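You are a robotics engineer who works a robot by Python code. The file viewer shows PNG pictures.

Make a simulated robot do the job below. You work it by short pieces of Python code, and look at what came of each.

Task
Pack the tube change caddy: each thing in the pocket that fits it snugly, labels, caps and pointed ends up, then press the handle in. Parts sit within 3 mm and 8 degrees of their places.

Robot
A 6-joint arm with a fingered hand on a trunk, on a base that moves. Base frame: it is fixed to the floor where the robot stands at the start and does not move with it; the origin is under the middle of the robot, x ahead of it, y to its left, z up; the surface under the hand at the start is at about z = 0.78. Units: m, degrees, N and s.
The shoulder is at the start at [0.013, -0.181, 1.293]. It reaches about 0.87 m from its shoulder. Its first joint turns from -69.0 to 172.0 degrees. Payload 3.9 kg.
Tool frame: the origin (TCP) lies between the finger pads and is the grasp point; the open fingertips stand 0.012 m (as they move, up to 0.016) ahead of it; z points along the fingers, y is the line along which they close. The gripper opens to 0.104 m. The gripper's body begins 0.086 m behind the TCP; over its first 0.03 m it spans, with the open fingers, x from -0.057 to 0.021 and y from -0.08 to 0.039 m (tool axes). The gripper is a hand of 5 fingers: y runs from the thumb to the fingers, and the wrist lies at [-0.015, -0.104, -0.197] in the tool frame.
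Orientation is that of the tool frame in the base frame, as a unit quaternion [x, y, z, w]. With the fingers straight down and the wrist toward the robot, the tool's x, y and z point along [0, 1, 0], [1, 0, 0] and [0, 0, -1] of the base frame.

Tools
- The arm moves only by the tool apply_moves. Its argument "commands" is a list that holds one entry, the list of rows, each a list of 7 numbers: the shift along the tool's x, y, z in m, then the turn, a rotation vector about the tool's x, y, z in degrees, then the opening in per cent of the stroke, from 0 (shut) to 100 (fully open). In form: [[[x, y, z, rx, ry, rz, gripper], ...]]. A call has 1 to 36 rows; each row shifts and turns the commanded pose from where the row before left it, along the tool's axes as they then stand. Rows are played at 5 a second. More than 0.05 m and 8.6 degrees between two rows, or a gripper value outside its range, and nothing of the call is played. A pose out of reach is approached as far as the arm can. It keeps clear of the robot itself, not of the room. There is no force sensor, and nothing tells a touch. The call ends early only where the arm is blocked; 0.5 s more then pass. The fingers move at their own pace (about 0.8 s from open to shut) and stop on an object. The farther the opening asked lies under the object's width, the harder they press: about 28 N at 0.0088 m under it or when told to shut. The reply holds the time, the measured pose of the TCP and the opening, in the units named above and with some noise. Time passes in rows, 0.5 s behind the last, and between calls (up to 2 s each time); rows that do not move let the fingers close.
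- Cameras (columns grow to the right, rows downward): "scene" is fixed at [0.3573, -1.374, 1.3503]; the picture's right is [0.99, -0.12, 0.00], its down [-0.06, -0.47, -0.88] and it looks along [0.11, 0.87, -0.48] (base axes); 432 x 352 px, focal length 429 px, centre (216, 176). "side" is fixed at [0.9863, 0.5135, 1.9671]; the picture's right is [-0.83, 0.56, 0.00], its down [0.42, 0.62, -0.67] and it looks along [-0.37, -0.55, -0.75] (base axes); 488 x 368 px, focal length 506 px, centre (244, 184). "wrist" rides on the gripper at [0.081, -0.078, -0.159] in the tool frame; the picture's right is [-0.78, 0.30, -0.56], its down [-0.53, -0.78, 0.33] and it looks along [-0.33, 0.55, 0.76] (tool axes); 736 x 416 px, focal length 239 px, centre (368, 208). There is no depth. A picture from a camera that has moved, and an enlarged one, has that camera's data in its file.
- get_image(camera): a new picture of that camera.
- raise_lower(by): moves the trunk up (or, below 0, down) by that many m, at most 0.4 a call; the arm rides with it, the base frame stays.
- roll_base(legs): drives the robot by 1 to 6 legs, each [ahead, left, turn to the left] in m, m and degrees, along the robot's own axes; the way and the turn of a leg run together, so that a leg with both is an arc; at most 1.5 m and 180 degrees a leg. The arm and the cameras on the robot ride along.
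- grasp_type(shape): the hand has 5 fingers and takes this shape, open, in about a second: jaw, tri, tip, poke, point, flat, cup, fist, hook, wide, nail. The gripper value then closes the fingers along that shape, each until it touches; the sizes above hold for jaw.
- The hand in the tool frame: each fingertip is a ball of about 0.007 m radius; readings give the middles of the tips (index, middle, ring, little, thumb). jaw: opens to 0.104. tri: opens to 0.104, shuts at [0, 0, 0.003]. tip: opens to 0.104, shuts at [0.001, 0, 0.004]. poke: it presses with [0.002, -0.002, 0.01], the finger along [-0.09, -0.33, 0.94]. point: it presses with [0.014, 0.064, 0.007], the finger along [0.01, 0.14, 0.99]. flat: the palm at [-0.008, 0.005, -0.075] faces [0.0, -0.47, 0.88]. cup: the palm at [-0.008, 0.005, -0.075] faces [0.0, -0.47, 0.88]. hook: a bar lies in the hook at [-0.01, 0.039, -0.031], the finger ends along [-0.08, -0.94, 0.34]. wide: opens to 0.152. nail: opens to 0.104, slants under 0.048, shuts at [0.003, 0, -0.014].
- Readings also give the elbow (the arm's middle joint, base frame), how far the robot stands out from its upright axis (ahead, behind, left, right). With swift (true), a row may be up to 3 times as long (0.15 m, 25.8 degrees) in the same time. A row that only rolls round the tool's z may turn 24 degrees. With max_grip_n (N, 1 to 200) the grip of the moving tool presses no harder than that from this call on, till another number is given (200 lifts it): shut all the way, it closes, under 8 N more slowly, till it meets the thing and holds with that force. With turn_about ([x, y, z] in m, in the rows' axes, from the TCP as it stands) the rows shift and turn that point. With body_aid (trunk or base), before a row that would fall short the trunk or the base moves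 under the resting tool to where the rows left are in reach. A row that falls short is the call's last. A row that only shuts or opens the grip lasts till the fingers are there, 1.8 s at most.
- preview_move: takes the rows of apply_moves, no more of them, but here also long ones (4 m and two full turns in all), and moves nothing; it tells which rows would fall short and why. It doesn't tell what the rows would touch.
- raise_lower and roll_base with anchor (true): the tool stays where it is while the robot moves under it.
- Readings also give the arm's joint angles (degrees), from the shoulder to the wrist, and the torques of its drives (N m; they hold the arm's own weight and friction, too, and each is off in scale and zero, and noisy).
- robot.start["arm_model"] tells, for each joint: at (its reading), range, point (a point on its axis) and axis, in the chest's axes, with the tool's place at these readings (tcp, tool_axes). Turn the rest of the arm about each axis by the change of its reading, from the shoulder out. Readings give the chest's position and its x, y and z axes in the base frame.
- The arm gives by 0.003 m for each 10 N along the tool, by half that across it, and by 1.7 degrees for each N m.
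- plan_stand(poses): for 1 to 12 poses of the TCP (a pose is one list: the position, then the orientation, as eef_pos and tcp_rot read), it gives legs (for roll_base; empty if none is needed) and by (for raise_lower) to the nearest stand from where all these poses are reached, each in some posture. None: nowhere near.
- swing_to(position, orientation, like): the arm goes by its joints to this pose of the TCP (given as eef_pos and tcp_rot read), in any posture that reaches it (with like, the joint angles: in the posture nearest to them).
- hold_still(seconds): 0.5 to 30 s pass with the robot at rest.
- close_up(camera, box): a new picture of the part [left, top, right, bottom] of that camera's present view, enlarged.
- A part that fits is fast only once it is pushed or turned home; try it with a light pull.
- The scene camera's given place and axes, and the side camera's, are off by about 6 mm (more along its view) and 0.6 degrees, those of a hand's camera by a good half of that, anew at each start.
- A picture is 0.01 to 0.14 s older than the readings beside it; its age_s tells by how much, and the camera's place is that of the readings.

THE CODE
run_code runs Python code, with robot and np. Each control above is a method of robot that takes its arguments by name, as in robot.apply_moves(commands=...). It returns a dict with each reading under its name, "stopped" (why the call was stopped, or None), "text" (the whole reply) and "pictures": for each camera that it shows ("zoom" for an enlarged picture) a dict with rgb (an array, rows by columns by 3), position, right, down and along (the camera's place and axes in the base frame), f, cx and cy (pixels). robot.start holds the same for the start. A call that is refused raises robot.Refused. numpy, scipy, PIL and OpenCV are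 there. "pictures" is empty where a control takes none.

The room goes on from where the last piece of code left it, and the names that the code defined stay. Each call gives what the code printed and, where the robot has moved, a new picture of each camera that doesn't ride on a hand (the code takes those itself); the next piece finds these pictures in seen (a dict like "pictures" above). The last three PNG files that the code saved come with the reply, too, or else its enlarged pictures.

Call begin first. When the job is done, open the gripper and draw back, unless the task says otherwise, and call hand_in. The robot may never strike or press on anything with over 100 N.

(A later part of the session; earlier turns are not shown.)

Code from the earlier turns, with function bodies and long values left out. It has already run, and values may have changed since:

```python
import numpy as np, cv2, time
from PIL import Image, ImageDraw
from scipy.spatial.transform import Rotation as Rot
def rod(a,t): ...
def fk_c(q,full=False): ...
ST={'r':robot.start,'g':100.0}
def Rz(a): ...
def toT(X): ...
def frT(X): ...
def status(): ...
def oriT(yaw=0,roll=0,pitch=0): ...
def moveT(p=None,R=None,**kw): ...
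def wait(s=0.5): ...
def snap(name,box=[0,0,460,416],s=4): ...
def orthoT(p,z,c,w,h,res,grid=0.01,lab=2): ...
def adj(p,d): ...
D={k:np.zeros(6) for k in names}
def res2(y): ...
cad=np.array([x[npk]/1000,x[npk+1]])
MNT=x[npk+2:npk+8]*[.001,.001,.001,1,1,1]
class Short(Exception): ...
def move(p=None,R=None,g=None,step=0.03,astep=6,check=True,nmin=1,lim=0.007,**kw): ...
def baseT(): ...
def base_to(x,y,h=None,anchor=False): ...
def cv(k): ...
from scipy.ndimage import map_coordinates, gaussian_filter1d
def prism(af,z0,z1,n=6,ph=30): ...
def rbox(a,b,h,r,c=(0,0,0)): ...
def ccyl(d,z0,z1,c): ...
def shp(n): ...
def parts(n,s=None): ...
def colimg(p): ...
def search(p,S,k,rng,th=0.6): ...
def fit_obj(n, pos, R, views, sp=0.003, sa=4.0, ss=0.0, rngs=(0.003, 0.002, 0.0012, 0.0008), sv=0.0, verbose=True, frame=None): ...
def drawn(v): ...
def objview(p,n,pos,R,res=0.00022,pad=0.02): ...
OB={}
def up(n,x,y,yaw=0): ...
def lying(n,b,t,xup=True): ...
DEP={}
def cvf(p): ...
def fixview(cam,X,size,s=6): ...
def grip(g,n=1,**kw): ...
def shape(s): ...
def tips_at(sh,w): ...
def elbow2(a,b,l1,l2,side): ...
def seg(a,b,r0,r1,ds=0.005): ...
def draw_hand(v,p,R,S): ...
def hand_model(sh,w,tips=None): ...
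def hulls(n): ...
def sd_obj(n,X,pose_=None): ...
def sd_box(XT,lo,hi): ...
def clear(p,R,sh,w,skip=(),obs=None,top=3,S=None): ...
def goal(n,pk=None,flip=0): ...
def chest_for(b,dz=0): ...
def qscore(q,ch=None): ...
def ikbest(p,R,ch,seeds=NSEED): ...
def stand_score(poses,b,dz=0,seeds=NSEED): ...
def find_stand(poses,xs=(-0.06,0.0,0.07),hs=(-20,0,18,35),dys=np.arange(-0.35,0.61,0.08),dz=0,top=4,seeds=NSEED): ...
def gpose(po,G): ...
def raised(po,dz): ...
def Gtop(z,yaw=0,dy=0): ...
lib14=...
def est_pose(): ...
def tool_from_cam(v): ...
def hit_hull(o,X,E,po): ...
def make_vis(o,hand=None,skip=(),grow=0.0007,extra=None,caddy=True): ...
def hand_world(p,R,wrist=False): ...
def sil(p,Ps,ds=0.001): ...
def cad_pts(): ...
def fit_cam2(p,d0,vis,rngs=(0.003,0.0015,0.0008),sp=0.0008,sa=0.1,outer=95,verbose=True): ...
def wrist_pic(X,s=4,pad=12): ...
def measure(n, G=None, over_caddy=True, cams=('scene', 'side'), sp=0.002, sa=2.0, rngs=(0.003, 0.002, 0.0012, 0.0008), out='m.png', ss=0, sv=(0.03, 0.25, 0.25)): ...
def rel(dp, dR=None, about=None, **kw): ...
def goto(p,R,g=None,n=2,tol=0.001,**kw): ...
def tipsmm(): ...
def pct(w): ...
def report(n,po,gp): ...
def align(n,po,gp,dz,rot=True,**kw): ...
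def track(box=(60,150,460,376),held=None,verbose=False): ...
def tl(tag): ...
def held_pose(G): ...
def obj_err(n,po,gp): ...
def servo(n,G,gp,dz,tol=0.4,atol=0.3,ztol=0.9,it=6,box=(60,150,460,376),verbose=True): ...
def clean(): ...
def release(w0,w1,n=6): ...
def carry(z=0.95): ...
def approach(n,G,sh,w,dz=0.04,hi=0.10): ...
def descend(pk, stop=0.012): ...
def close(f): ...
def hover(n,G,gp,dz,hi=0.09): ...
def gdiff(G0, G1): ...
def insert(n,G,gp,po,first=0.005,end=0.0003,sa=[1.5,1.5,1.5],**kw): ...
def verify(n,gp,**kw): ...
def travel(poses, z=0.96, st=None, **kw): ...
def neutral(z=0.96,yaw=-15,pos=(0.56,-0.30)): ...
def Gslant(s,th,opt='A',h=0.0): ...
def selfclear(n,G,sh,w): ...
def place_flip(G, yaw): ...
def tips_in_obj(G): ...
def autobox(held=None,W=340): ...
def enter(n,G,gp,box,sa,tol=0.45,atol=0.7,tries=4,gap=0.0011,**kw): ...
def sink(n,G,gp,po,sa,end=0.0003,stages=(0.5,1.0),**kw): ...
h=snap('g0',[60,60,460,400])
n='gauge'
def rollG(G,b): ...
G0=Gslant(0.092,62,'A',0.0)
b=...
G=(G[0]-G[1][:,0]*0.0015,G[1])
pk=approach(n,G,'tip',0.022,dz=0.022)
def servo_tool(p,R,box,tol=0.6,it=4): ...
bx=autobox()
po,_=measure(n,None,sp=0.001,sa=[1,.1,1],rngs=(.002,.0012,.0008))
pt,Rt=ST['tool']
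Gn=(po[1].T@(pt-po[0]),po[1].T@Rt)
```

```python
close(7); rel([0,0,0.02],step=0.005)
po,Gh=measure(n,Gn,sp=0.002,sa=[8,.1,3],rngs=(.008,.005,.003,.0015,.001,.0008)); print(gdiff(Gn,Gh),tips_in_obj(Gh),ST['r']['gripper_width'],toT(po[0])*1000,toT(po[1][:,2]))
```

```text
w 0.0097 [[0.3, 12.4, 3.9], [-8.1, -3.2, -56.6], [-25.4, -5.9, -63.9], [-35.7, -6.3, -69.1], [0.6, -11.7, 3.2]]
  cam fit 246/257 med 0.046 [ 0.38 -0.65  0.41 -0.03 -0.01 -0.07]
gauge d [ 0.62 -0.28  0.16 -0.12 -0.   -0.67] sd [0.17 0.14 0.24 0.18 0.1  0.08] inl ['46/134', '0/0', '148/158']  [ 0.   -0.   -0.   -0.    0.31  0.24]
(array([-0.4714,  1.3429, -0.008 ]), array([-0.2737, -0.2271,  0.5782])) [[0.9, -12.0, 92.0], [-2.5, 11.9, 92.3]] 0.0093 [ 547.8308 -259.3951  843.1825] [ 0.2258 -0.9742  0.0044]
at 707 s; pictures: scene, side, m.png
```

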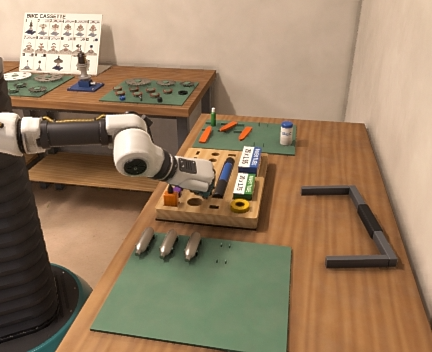

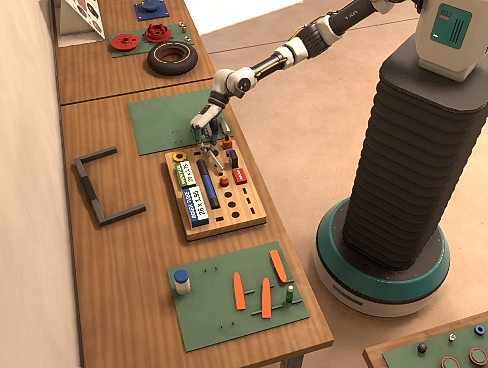

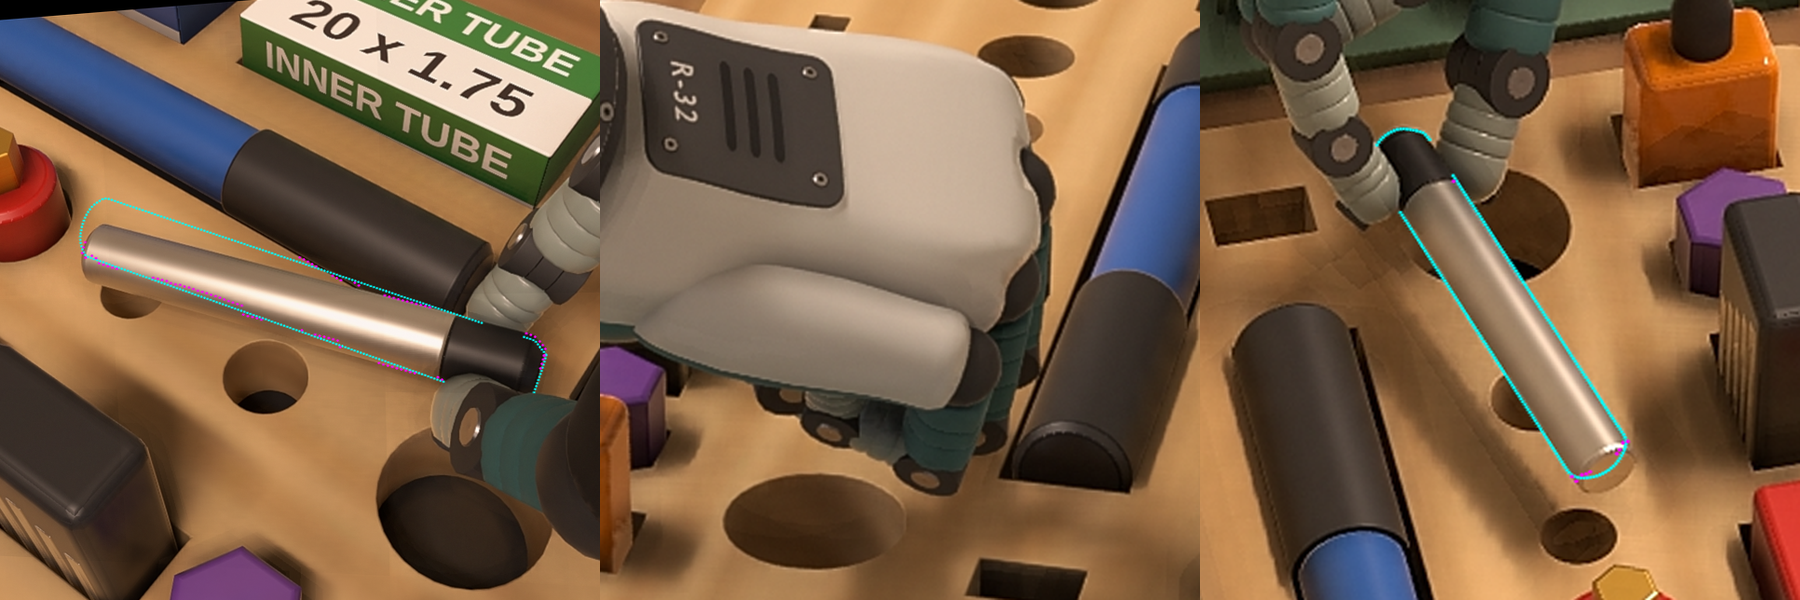

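```python
lib23=r'''
def edge_score(n,po,vs):
    Ps=[P@po[1].T+po[0] for P in parts(n)]; t=0
    for v in vs:
        S,k=sil(v,Ps,0.002)
        if len(S)==0: continue
        C=colimg(v); e=0.0007*k
        a=np.stack([map_coordinates(C[...,c],[S[:,4]+e*S[:,6],S[:,3]+e*S[:,5]],order=1)-map_coordinates(C[...,c],[S[:,4]-e*S[:,6],S[:,3]-e*S[:,5]],order=1) for c in range(3)])
        t+=np.sqrt(np.minimum(np.linalg.norm(a,axis=0),25)).sum()
    return t
def coarse(n,po,vs,tool,rng):
    p,R=tool; c=p+R[:,2]*0.0035; ax1=R[:,1]; ax2=np.cross(po[1][:,2],ax1); ax2/=np.linalg.norm(ax2)
    def mk(a,b):
        dR=rod(ax1,np.radians(a))@rod(ax2,np.radians(b)); return c+dR@(po[0]-c),dR@po[1]
    A_=np.arange(-rng,rng+.1,1.0); b=0
    for it in range(2):
        a=A_[np.argmax([edge_score(n,mk(a,b),vs) for a in A_])]
        B_=np.arange(-5,5.1,1.0); b=B_[np.argmax([edge_score(n,mk(a,b),vs) for b in B_])]; A_=a+np.arange(-2,2.1,0.5)
    print('  coarse',a,b); return mk(a,b)
'''
exec(lib23)
lib14=lib14.replace("sv=(0.03,0.25,0.25)):","sv=(0.03,0.25,0.25),pivot=0):").replace("    svs=[sv[0]","    if pivot: po=coarse(n,po,vs,(p,R),pivot)\n    svs=[sv[0]").replace("    G2=(R2.T@(p-p2),R2.T@R)\n","    G2=(R2.T@(p-p2),R2.T@R)\n    inl=sum(v['ob'][1].sum() for v in vs); tot=sum(len(v['ob'][1]) for v in vs)\n    if G is not None and (ST['r']['gripper_width']<0.002 or inl<0.62*tot): raise Short('poor fit or lost: %d/%d w %.4f'%(inl,tot,ST['r']['gripper_width']))\n")
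exec(lib14)
Gh=Gn
gp=goal(n,flip=place_flip(Gh,18)); h=gpose(gp,Gh)
print(stand_score([ST['cmd'],raised(ST['cmd'],0.09),raised(h,0.09),h],baseT()))
rel([0,0,0.09],step=0.02); move(*raised(h,0.085),astep=5); move(*raised(h,DEP[n]+0.010),step=0.012)
po,G2=measure(n,Gh,sa=[2,2,.1],pivot=12); report(n,po,gp); print(gdiff(Gh,G2),tips_in_obj(G2),ST['r']['gripper_width']); Gh=G2
```

```text
(np.float64(18.658245566189187), [array([ 12.8857,  41.7342,  70.3891,  66.2576, -38.0309,   2.2983]), array([  8.8519,  50.8855,  84.9646,  62.7821, -42.3088,  19.3593]), array([ 33.0516,   0.9004,  61.7048, -64.0091, -69.0991,   4.1439]), array([ 32.8545,   1.5096,  44.4569, -70.8345, -62.0063,  21.6851])])
  cam fit 260/273 med 0.058 [ 0.73  0.73  0.18  0.02 -0.    0.05]
  coarse -1.0 0.0
gauge d [ 0.3   0.38  0.1  -0.56  0.76 -0.  ] sd [0.14 0.16 0.08 0.12 0.07 0.1 ] inl ['191/196', '182/189', '63/64']  [ 0.   -0.    0.04  0.12 -0.05  0.02]
gauge origin off [ 0.13 -1.57 35.57] far end off [ 1.28  1.35 35.52] rot [-1.62  0.65  0.24]
(array([-0.9122, -0.6975,  1.4699]), array([ 0.4118, -1.2951, -0.7961])) [[0.6, -11.6, 92.6], [-2.8, 12.3, 92.3]] 0.0093
at 715 s; pictures: scene, side, m.png
```

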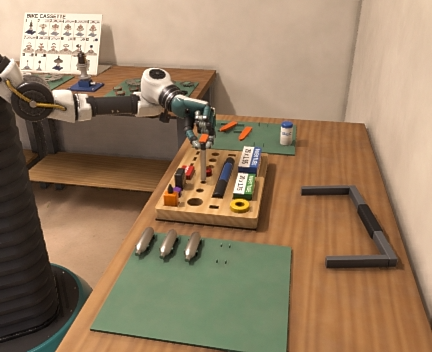

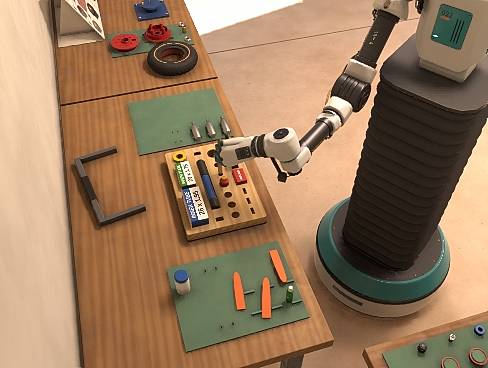

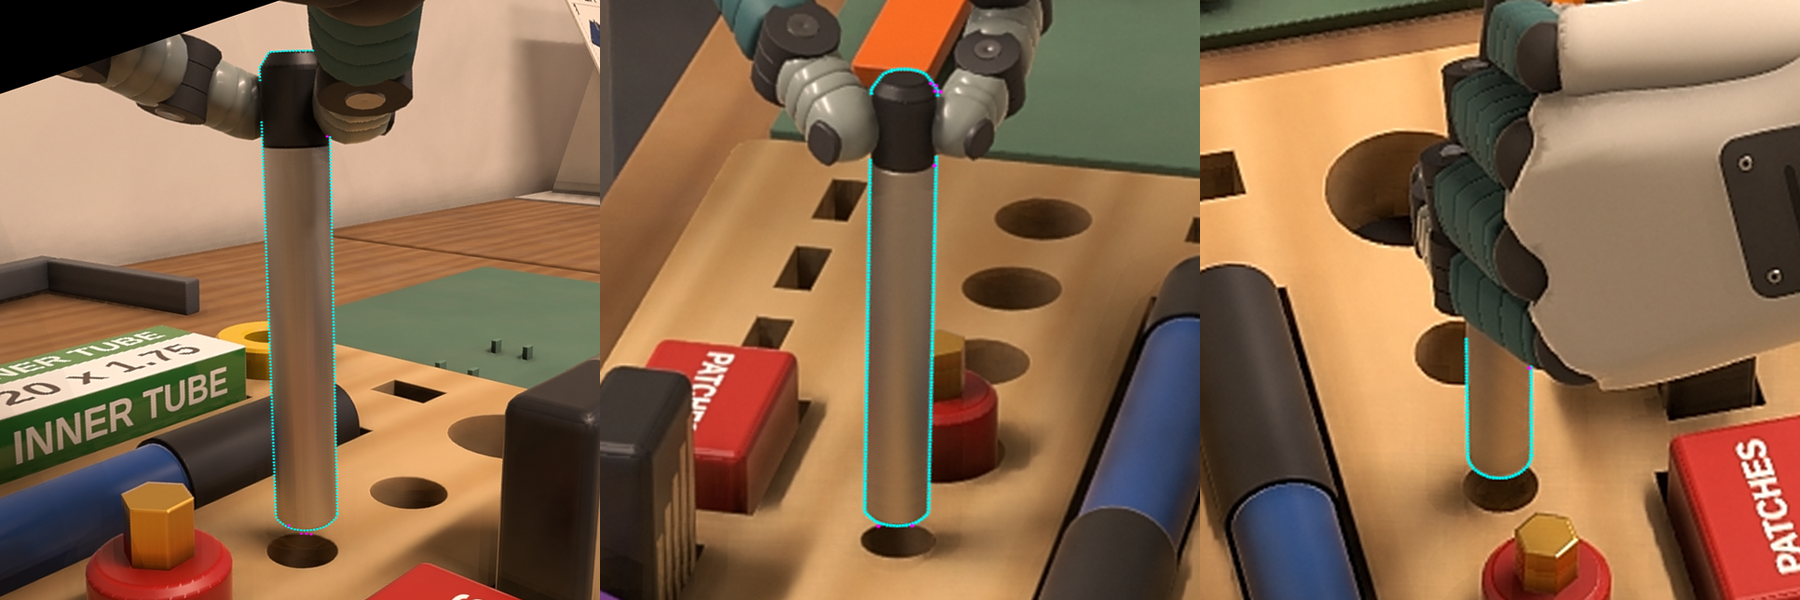

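```python
lib24=r'''
def fine(n,G,gp,po,sa,tol=0.45,it=9,tolv=None,**kw):
    dep=(cad[0]-gp[0][2])*1000
    for i in range(it):
        d,a=obj_err(n,po,gp); gap=d[2]-dep; lat=np.linalg.norm(d[:2]/(tolv if tolv is not None else tol))
        print('  fine',np.round(d[:2],2),'gap %.2f'%gap,np.round(a,2),'w',ST['r']['gripper_width'])
        if lat<1 and gap<2.6 and np.linalg.norm(a)<1.0: return po,G,gap
        big=np.linalg.norm(a)>0.8 or np.linalg.norm(d[:2])>2
        tg=4.0 if big else (max(1.5,gap-2.0) if gap>1.0 else 1.6)
        g2=(gp[0]+frT([d[0],d[1],0])/1000*(0 if big else 0.3),gp[1])
        align(n,po,g2,(dep+tg)/1000,rot=np.linalg.norm(a)>0.8,check=False,step=0.004)
        po,G=measure(n,G,sp=0.001,sa=sa,rngs=(.003,.002,.0012,.0008),**kw)
    raise Short('not aligned')
def cross(n,G,gp,po,gap,sa,into=1.8,**kw):
    rel([0,0,-(gap+into)/1000],step=0.002,check=False)
    po,G2=measure(n,G,sp=0.001,sa=sa,rngs=(.003,.002,.0012,.0008),**kw); d,a=obj_err(n,po,gp); dep=(cad[0]-gp[0][2])*1000
    print(' cross',np.round(d[:2],2),'gap %.2f'%(d[2]-dep),np.round(a,2),'if rigid',np.round(obj_err(n,held_pose(G),gp)[0]-[0,0,dep],2),tips_in_obj(G2))
    return po,G2,d[2]-dep
import io,contextlib
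_fo=fit_obj if not hasattr(fit_obj,'quiet') else _fo
_fc=fit_cam2 if not hasattr(fit_cam2,'quiet') else _fc
def fit_obj(*a,**k): k.setdefault('verbose',not ST.get('quiet')); return _fo(*a,**k)
def fit_cam2(*a,**k): k.setdefault('verbose',not ST.get('quiet')); return _fc(*a,**k)
fit_obj.quiet=fit_cam2.quiet=True
'''
exec(lib24); ST['quiet']=True
po,Gh,gap=fine(n,Gh,gp,po,[2,2,.1])
po,Gh,gap=cross(n,Gh,gp,po,gap,[2,2,.1])
```

```text
fine [ 0.13 -1.57] gap 7.57 [-1.62  0.64  0.  ] w 0.0093
  fine [-0.04 -0.59] gap 4.98 [0.01 0.06 0.  ] w 0.0093
  fine [ 0.49 -0.44] gap 2.24 [-0.01  0.05  0.  ] w 0.0093
  fine [-0.46  0.01] gap 1.07 [-0.02  0.06  0.  ] w 0.0093
  fine [-0.18  0.54] gap 2.17 [-0.02  0.06  0.  ] w 0.0093
  fine [0.19 0.21] gap 1.07 [-0.02  0.07  0.  ] w 0.0093
 cross [0.74 0.32] gap -1.87 [-0.05  0.05  0.  ] if rigid [ 0.82  0.27 -1.84] [[0.6, -11.6, 92.7], [-2.8, 12.3, 92.3]]
at 721 s; pictures: scene, side, m.png
```

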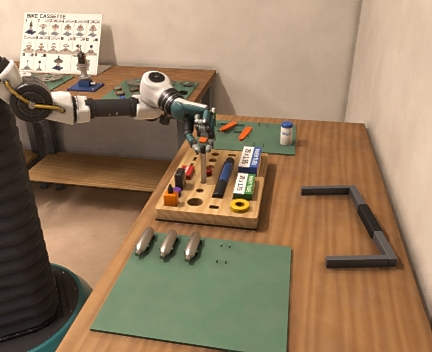

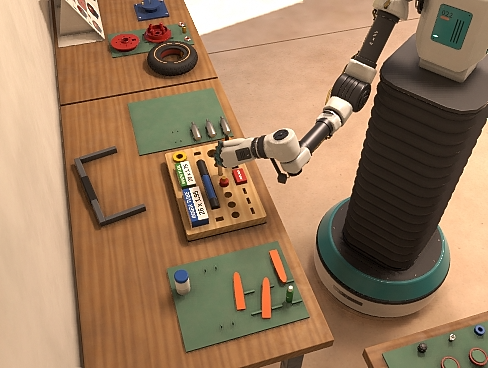

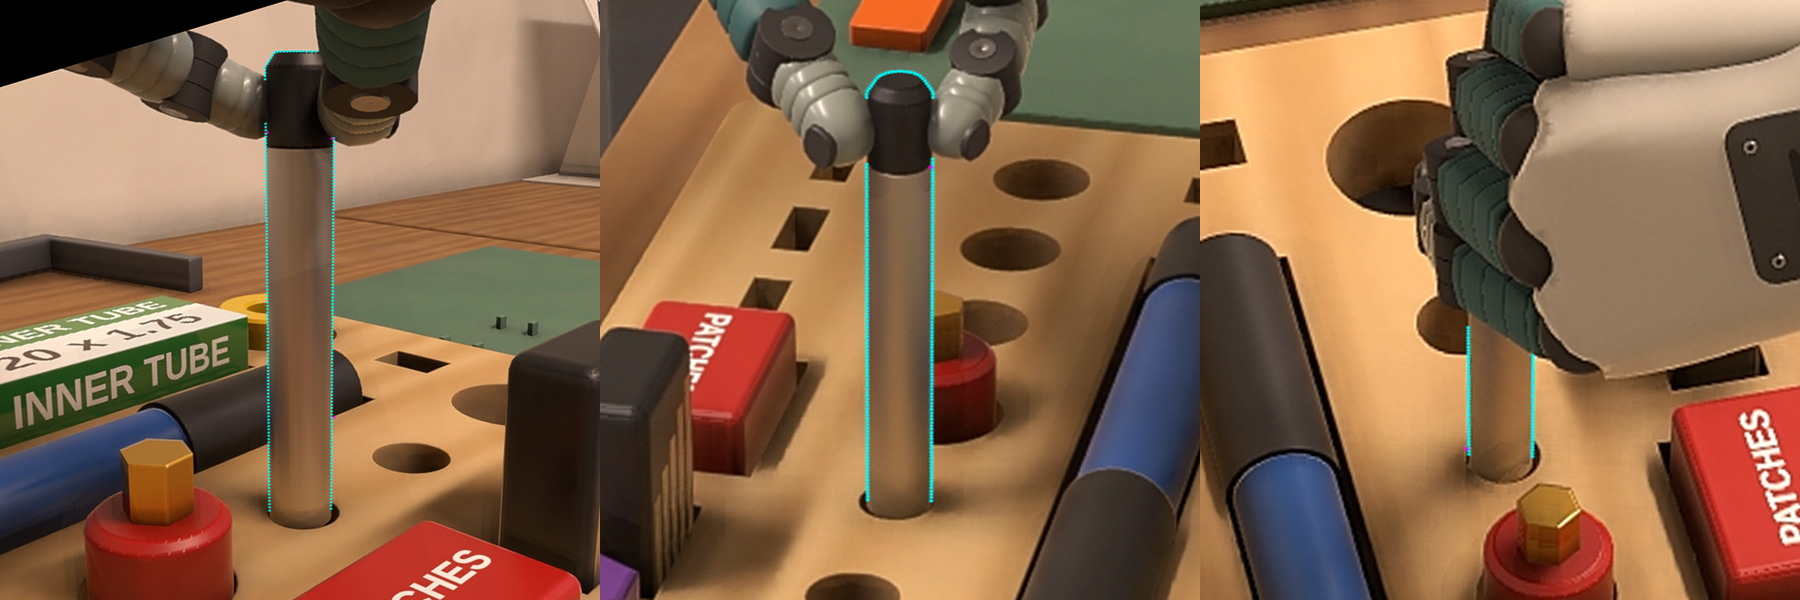

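```python
po,Gh=sink(n,Gh,gp,po,[1.5,1.5,.1],end=0.0,stages=(0.3,0.7,1.0))
```

```text
sink [-0.61 -0.15 18.44] [-0.13 -0.01  0.  ] slip [-0.04  0.09  0.08] [-0.04 -0.1   0.07] w 0.0093
 sink [ 0.6  -0.49  9.13] [-0.03  0.05  0.  ] slip [ 0.06 -0.06 -0.09] [ 0.03  0.1  -0.05] w 0.0093
 sink [ 0.05  0.37 -0.01] [0.23 0.02 0.  ] slip [-0.16  0.12 -0.63] [-0.03  0.28  0.06] w 0.0093
at 727 s; pictures: scene, side, m.png
```

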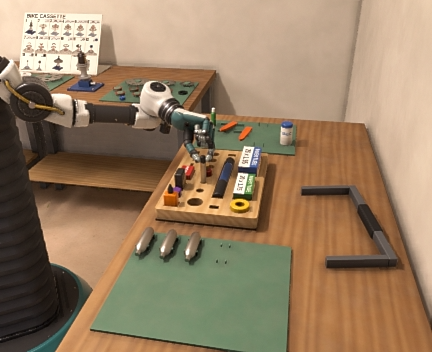

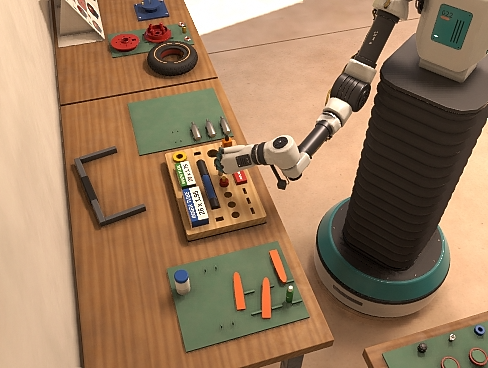

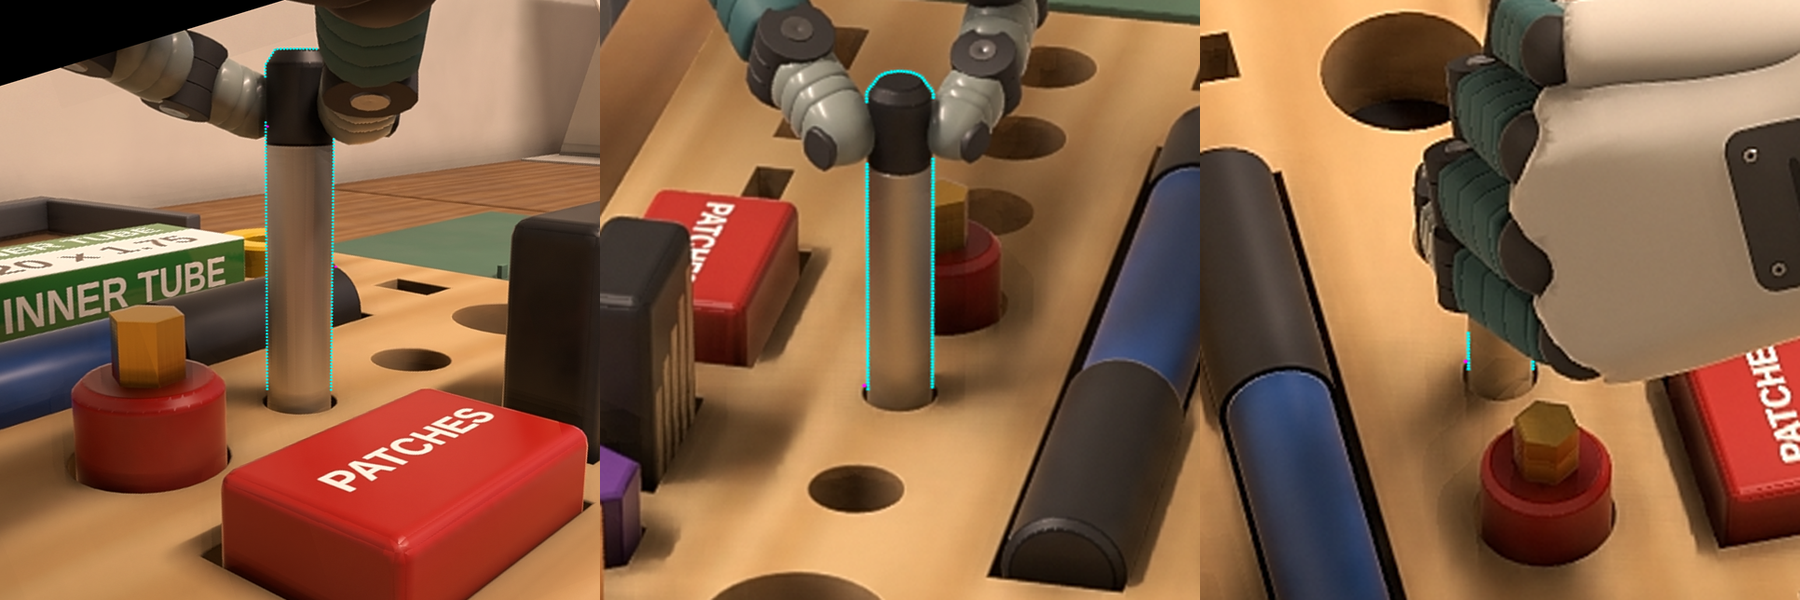

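```python
release(0.010,0.026,8); rel(-ST['cmd'][1][:,2]*0.03+[0,0,0.015],step=0.008)
verify(n,gp,out='a.png',sa=[2,2,.1])
n='co3'; G=Gslant(0.045,63,'A',0.0); pk=gpose(OB[n],G)
carry(0.97); neutral(); base_to(-0.11,-0.50,33); status()
print(stand_score([ST['cmd'],raised(pk,0.12),pk],baseT()))
pk=approach(n,G,'tip',0.031,dz=0.028)
bx=autobox(); ST['quiet']=False; track(bx,verbose=True); print(bx,toT(ST['tool'][0]-pk[0])*1000)
ST['quiet']=True
po,_=measure(n,None,over_caddy=False,sp=0.001,sa=[.5,.1,.5],rngs=(.002,.001,.0008)); print(toT(po[0])*1000,toT(po[1][:,2]),'tool off',toT(ST['tool'][0]-pk[0])*1000)
```

```text
gauge origin off [0.1  0.22 0.02] far end off [0.12 0.22 0.02] rot [ 0.    0.01 -0.  ]
t 738.8 T-pos [ 0.5259 -0.4475  0.9587] w 0.0241 q [ 26.7   7.2  96.4  -1.8 -86.6  13.7] base [-0.2492, -0.451, 15.9] trunk [-0.396, 0.061]
(np.float64(19.057645103418462), [array([ 26.5775,   7.4244,  96.2253,  -1.5796, -86.4335,  13.9364]), array([ 17.5204,  26.6003,  91.3148,  24.6453, -63.4663,  43.1606]), array([ 17.3865,  20.4567,  71.6436,  23.7377, -44.9962,  34.3017])])
clear [(3.9, 'matR', 't0'), (4.5, 'tabc3_1f', 't0'), (4.5, 'tabc3_1n', 't4')]
  cam fit 199/211 med 0.064 [-0.75 -0.57  0.51  0.02  0.06 -0.04]
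(0, 110, 340, 302.17391304347825) [ 0.2925 -0.097  28.7549]
[ 577.3392 -458.069   797.4209] [ 0.003 -1.     0.003] tool off [-0.3144 -0.82   28.9281]
at 744 s; pictures: scene, side, a.png, m.png
```

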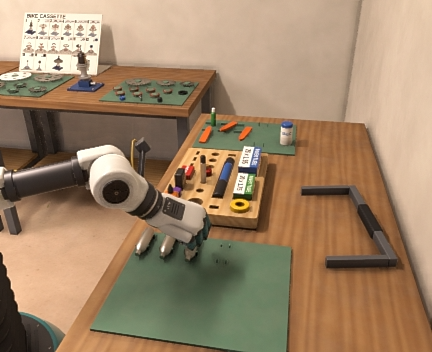

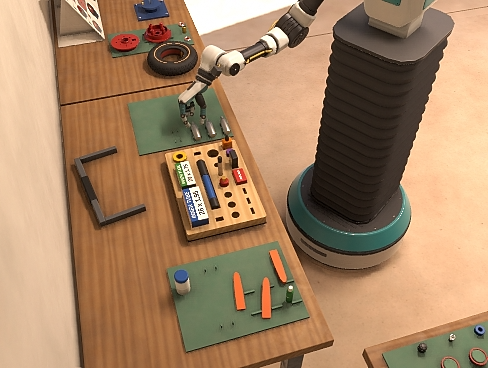

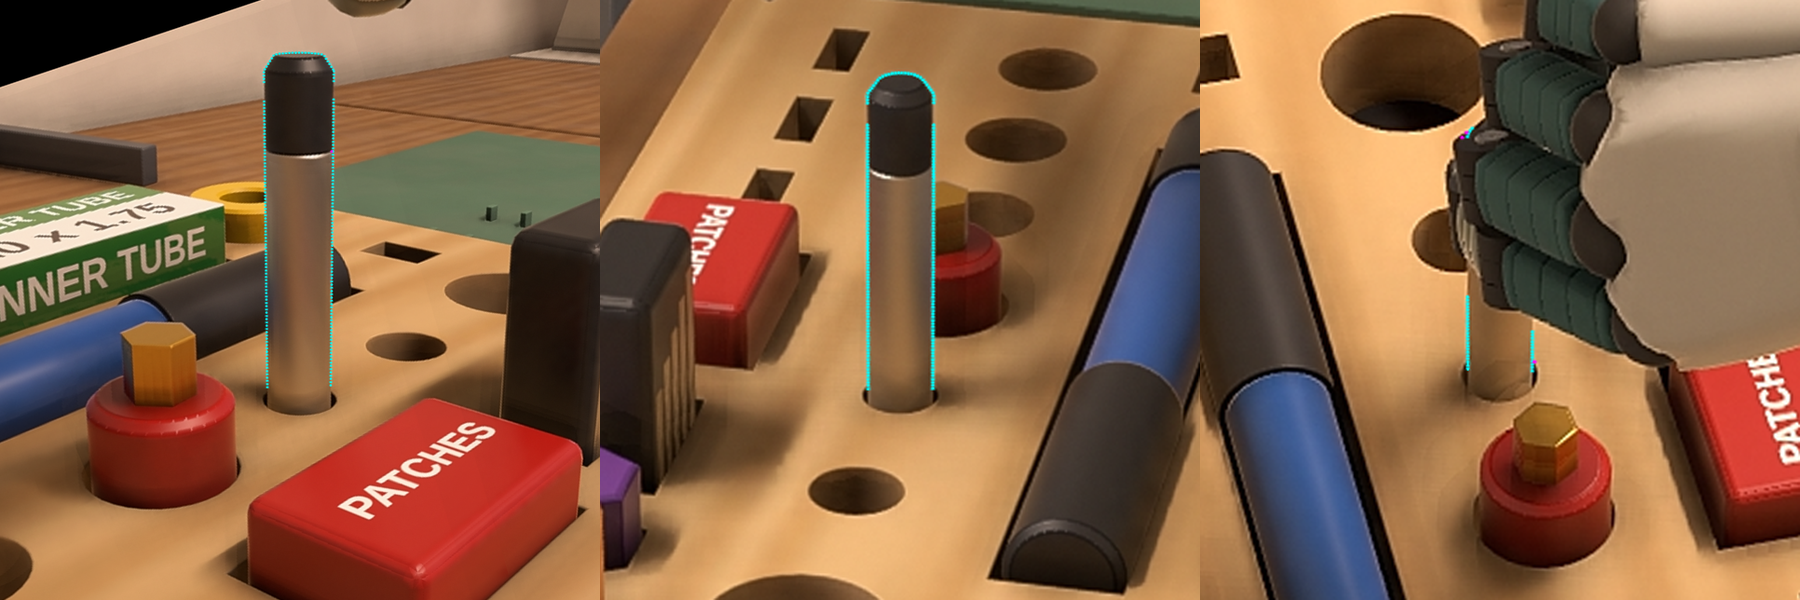

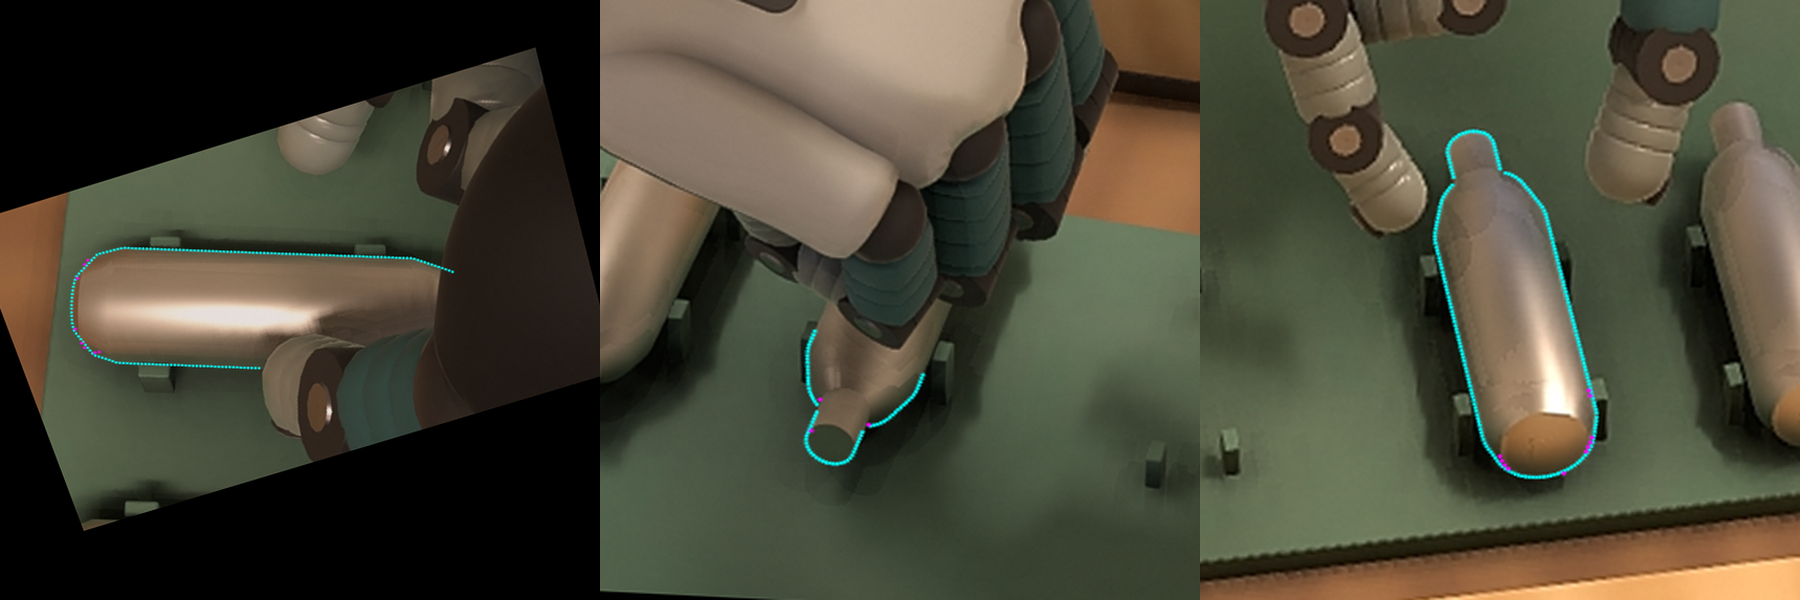

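```python
G=Gslant(0.044,63,'A',-0.0009); pk=gpose(OB[n],G)
servo_tool(*raised(pk,0.008),bx); servo_tool(*pk,bx)
close(9); rel([0,0,0.025],step=0.005)
po,Gh=measure(n,G,over_caddy=False,sa=[4,.1,3],pivot=8); print(gdiff(G,Gh),tips_in_obj(Gh),ST['r']['gripper_width'],toT(po[1][:,2]))
```

```text
tool off [-0.15  0.06  0.1 ] 0.21
tool off [-0.01 -0.32 -0.26] 0.19
w 0.0155 [[0.0, 14.2, 4.3], [-7.9, -2.8, -56.0], [-24.8, -6.2, -63.4], [-36.2, -5.4, -69.8], [-0.1, -17.4, 2.5]]
  coarse -2.0 1.0
(array([-0.7012, -1.0299,  0.7501]), array([ 0.2427, -1.3731, -0.4309])) [[-1.7, -14.9, 43.5], [-0.7, 17.8, 42.8]] 0.0145 [ 0.0128 -0.9996  0.0247]
at 759 s; pictures: scene, side, m.png
```

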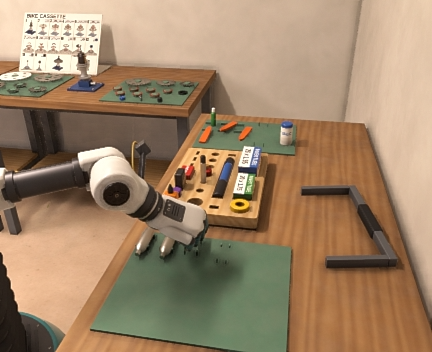

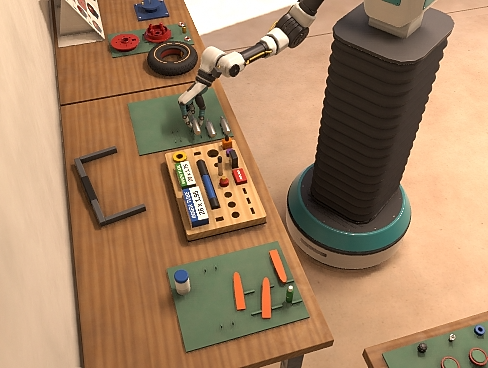

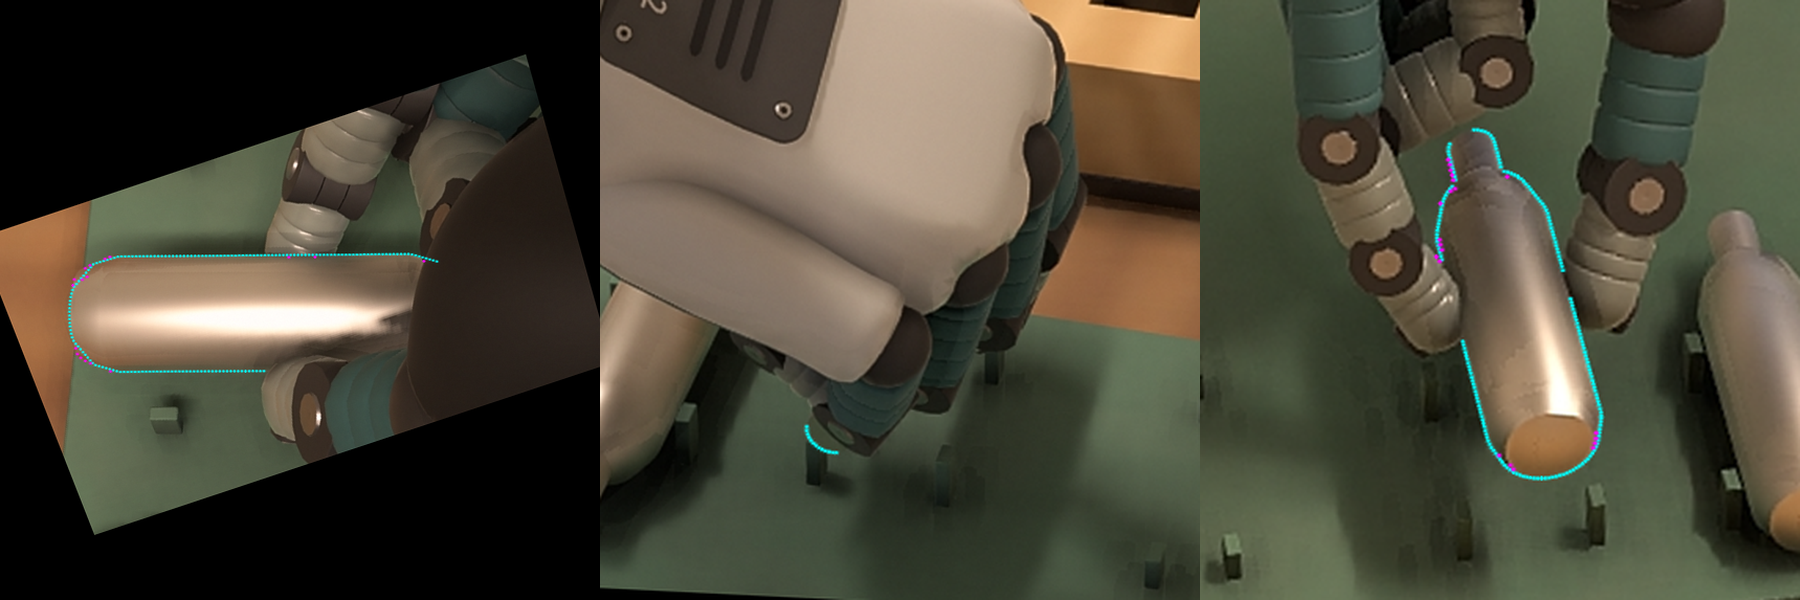

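```python
def armclear(q,ch):
    pp,RR,pts,axs=fk_c(q,True); W=pts@ch[1].T+ch[0]; ax=axs@ch[1].T
    fe=W[3]+ax[3]*((W[4]-W[3])@ax[3])
    S=np.vstack([seg(W[2],W[3],0.07,0.06,0.03),seg(W[3],fe,0.05,0.05,0.03),seg(fe,W[4],0.058,0.058,0.03),seg(W[4],W[5],0.055,0.05,0.03)])
    return clear(np.zeros(3),np.eye(3),None,None,S=(S,np.array(['arm']*len(S))),obs={k:(v[0],v[1]) for k,v in OB.items()},top=2) , min([(round(float((sd_obj(k,S[:,:3])-S[:,3]).min())*1000),k) for k in OB])
for yaw in [15,25,35]:
    gp=goal(n,flip=place_flip(G,yaw)); h=gpose(gp,G); print(yaw,clear(*h,'tip',0.028,skip=[n],top=4))
gp=goal(n,flip=place_flip(G,25)); h=gpose(gp,G)
sts=find_stand([raised(h,0.13),h],xs=(-0.15,-0.08),hs=(20,35),dys=np.arange(-0.1,0.3,0.05),top=4)
for s in sts: print(s,armclear(np.array(s[2][-1],float),chest_for(s[1])))
```

```text
15 [(7.3, 'pump', 'f0'), (8.4, 'caddy', 't4'), (20.6, 'patch', 't4'), (23.6, 'infl', 't4')]
25 [(8.4, 'caddy', 't4'), (10.4, 'pump', 'f0'), (19.1, 'patch', 't4'), (19.8, 'infl', 't4')]
35 [(8.4, 'caddy', 't4'), (14.5, 'pump', 'f0'), (16.0, 'infl', 't4'), (17.3, 'patch', 't4')]
(np.float64(13.4), (-0.15, -0.17, 35), [[29, 1, 66, -63, -63, 0], [31, 2, 37, -77, -53, 30]]) ([(55.4, 'caddy', 'arm'), (58.1, 'table', 'arm')], (52, 'levA'))
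(np.float64(13.4), (-0.15, -0.12, 35), [[24, 6, 73, -56, -63, -3], [25, 6, 47, -71, -51, 25]]) ([(58.2, 'table', 'arm'), (58.6, 'caddy', 'arm')], (47, 'levA'))
(np.float64(13.4), (-0.15, -0.07, 35), [[20, 12, 79, -49, -64, -5], [20, 11, 53, -65, -50, 22]]) ([(54.5, 'table', 'arm'), (56.3, 'caddy', 'arm')], (43, 'levA'))
(np.float64(13.4), (-0.15, -0.02, 35), [[15, 19, 84, -42, -64, -4], [15, 16, 58, -60, -48, 20]]) ([(54.1, 'table', 'arm'), (56.5, 'caddy', 'arm')], (44, 'levA'))
at 759 s; pictures: none, as the robot has not moved
```

```python
def place_slant(n,pkn,G,yaw,st,zc=0.975):
    gp=goal(n,pkn,flip=place_flip(G,yaw)); h=gpose(gp,G); b=baseT()
    carry(0.93); off=toT(h[0])[:2]-np.array(st[:2]); off=(Rz(b[2]-st[2])@np.r_[off,0])[:2]
    moveT([b[0]+off[0],b[1]+off[1],zc],Rz(b[2]-st[2])@h[1],astep=6)
    base_to(*st); status()
    hover(n,G,gp,DEP[pkn]+0.010)
    return gp
gp=place_slant(n,'co3',G,25,(-0.15,-0.07,35))
po,Gh=measure(n,G,sa=[2,2,.1],pivot=10); report(n,po,gp); print(gdiff(G,Gh),tips_in_obj(Gh),ST['r']['gripper_width'])
po,Gh,gap=fine(n,Gh,gp,po,[2,2,.1],tol=0.65)
po,Gh,gap=cross(n,Gh,gp,po,gap,[2,2,.1],into=3.0)
```

```text
t 767.5 T-pos [ 0.5465 -0.16    0.9779] w 0.0148 q [ 20.4  12.4  81.5 -48.1 -65.1  -7.3] base [-0.1648, -0.0091, 17.4] trunk [-0.396, 0.061]
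  coarse 0.5 0.0
co3 origin off [-0.19  0.79 38.78] far end off [-1.21  0.62 38.78] rot [ 0.11 -0.67  0.37]
(array([ 0.6821, -0.6457, -0.4835]), array([-0.2657, -0.3933,  0.5058])) [[-2.7, -15.3, 43.9], [-2.5, 15.4, 44.3]] 0.0148
  fine [-0.19  0.79] gap 10.78 [ 0.11 -0.67  0.  ] w 0.0148
  fine [0.15 0.02] gap 7.87 [ 0.01 -0.81  0.  ] w 0.0148
  fine [-0.96 -1.13] gap 4.30 [-1.36  1.17  0.  ] w 0.0147
  fine [-0.13 -0.6 ] gap 3.95 [-0.31  0.59  0.  ] w 0.0147
  fine [ 0.62 -0.12] gap 2.60 [0.33 0.1  0.  ] w 0.0147
  fine [-0.15 -0.79] gap 1.38 [0.25 0.04 0.  ] w 0.0147
  fine [-0.3  -0.84] gap 2.12 [ 0.15 -0.02  0.  ] w 0.0147
  fine [0.62 0.91] gap 1.42 [0.34 0.12 0.  ] w 0.0147
  fine [1.34 1.23] gap 0.43 [ 1.96 -1.94  0.  ] w 0.0152
Traceback (most recent call last):
  File "code85", line 11, in <module>
    po,Gh,gap=fine(n,Gh,gp,po,[2,2,.1],tol=0.65)
              ~~~~^^^^^^^^^^^^^^^^^^^^^^^^^^^^^^
Short: not aligned
at 781 s; pictures: scene, side, m.png
```

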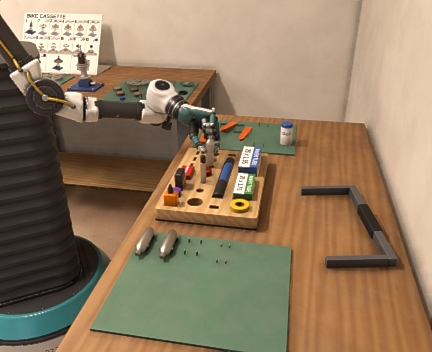

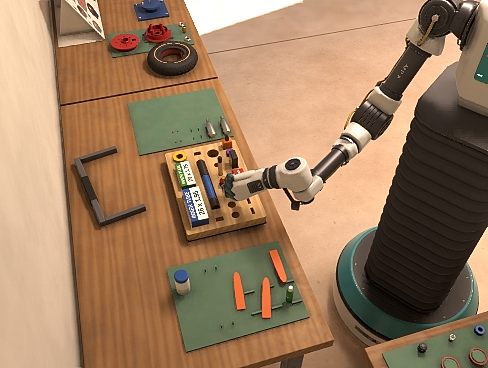

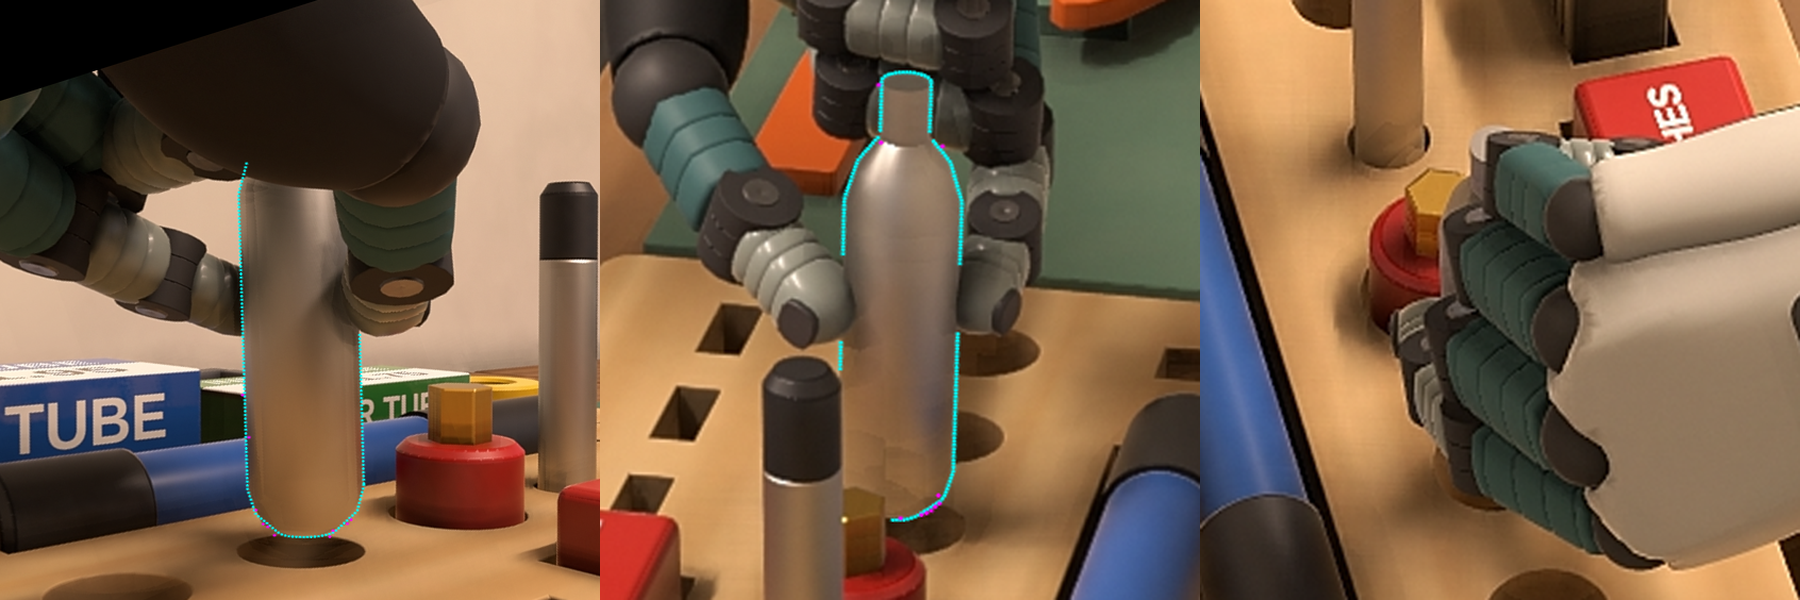

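```python
ST['quiet']=False
po,G2=measure(n,Gh,sa=[2,2,.1],pivot=6); report(n,po,gp); print(gdiff(Gh,G2),tips_in_obj(G2),ST['r']['gripper_width'],tipsmm()); Gh=G2
ST['quiet']=True
```

```text
cam fit 196/279 med 0.121 [ 1.07  0.46 -0.08  0.03 -0.    0.07]
  coarse 1.0 0.0
co3 d [ 0.11  0.11 -0.07 -1.42 -0.13  0.  ] sd [0.22 0.19 0.12 0.19 0.12 0.1 ] inl ['112/119', '116/125', '0/0']  [-0.   -0.   -0.02  0.1   0.    0.  ]
co3 origin off [-1.38 -0.25 32.29] far end off [ 0.54  1.45 32.25] rot [-1.11  1.26  0.36]
(array([-0.1058, -0.2714,  0.2855]), array([ 0.2651, -0.3396, -0.4217])) [[-2.6, -15.2, 44.0], [-0.9, 16.1, 44.8]] 0.0152 [[0.0, 14.2, 4.3], [-8.0, -2.1, -58.5], [-24.8, -3.8, -65.7], [-37.3, -5.3, -71.3], [0.1, -17.1, 2.4]]
at 781 s; pictures: scene, side, m.png
```

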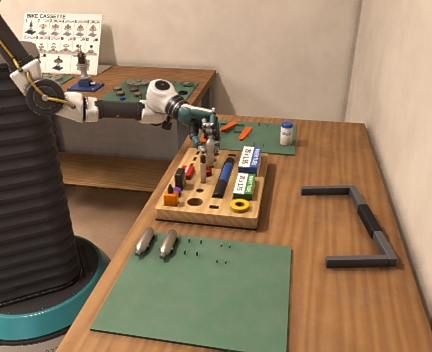

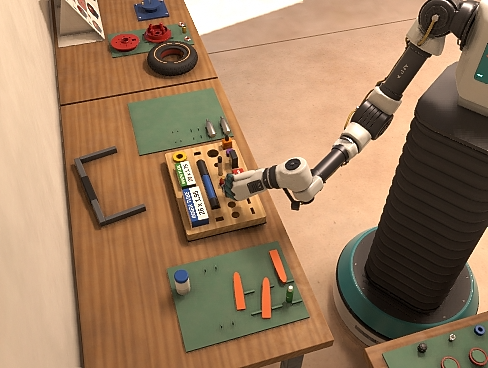

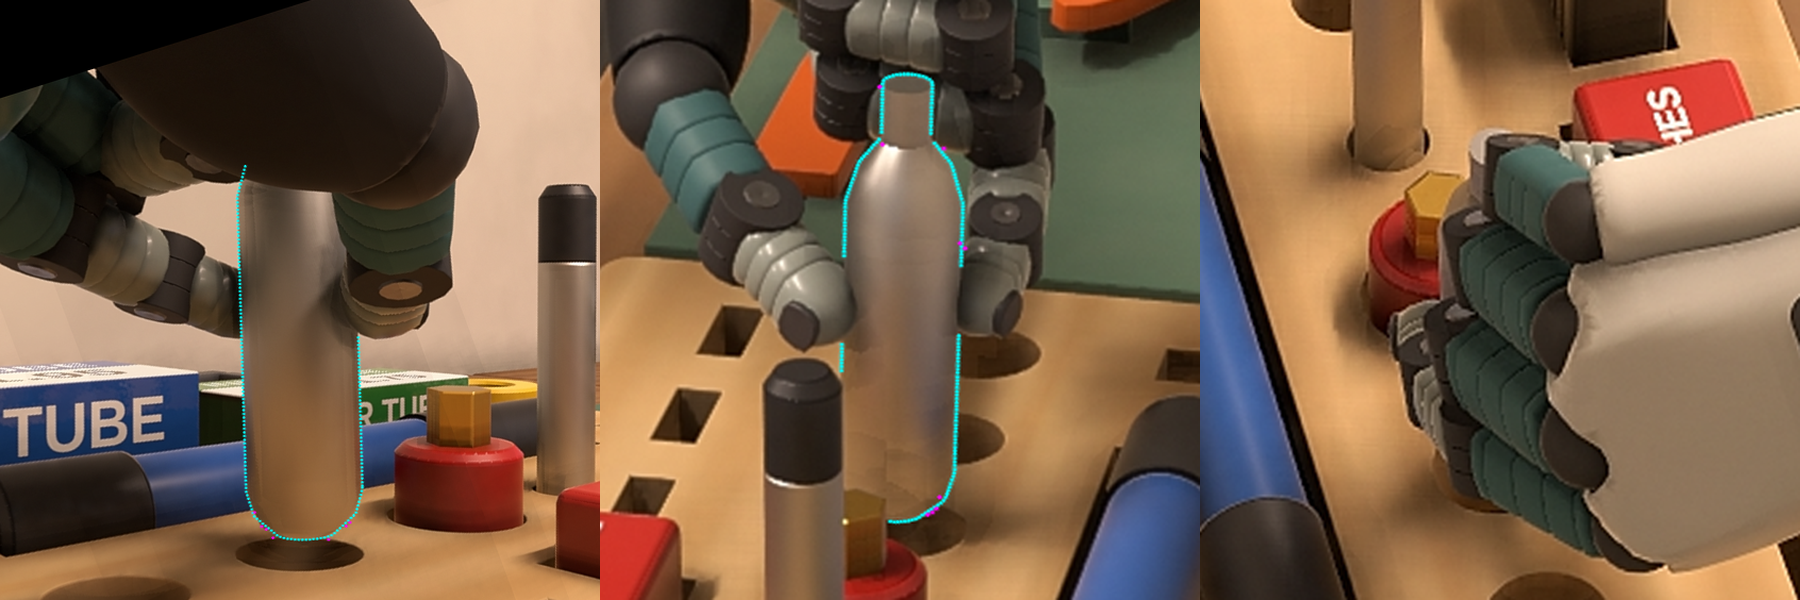

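```python
lib24=lib24.replace("tolv=None,**kw","tolv=None,at=0.8,gmax=2.6,**kw").replace("gap<2.6 and np.linalg.norm(a)<1.0","gap<gmax and np.linalg.norm(a)<at+0.2").replace("np.linalg.norm(a)>0.8","np.linalg.norm(a)>at").replace("    raise Short('not aligned')","    ST['last']=(po,G); raise Short('not aligned')"); exec(lib24)
po,Gh,gap=fine(n,Gh,gp,po,[2,2,.1],tol=0.8,at=2.2,gmax=3.0)
po,Gh,gap=cross(n,Gh,gp,po,gap,[2,2,.1],into=3.0)
if gap<-1.5:
    rel([0,0,-0.006],step=0.002,check=False); po,Gh=measure(n,Gh,sa=[2,2,.1],sp=0.001); report(n,po,gp)
```

```text
fine [-1.38 -0.25] gap 4.29 [-1.11  1.25  0.  ] w 0.0152
  fine [-1.05 -0.86] gap 2.23 [-1.15  1.25  0.  ] w 0.0152
  fine [0.56 0.16] gap 2.00 [-1.03  1.31  0.  ] w 0.0152
 cross [0.03 0.04] gap -3.59 [-0.93  1.42  0.  ] if rigid [ 0.05  0.04 -3.67] [[-2.5, -15.1, 43.9], [-0.8, 16.2, 44.7]]
co3 origin off [ 0.53 -0.26 17.62] far end off [ 2.83  1.1  17.58] rot [-0.89  1.51  0.39]
at 786 s; pictures: scene, side, m.png
```

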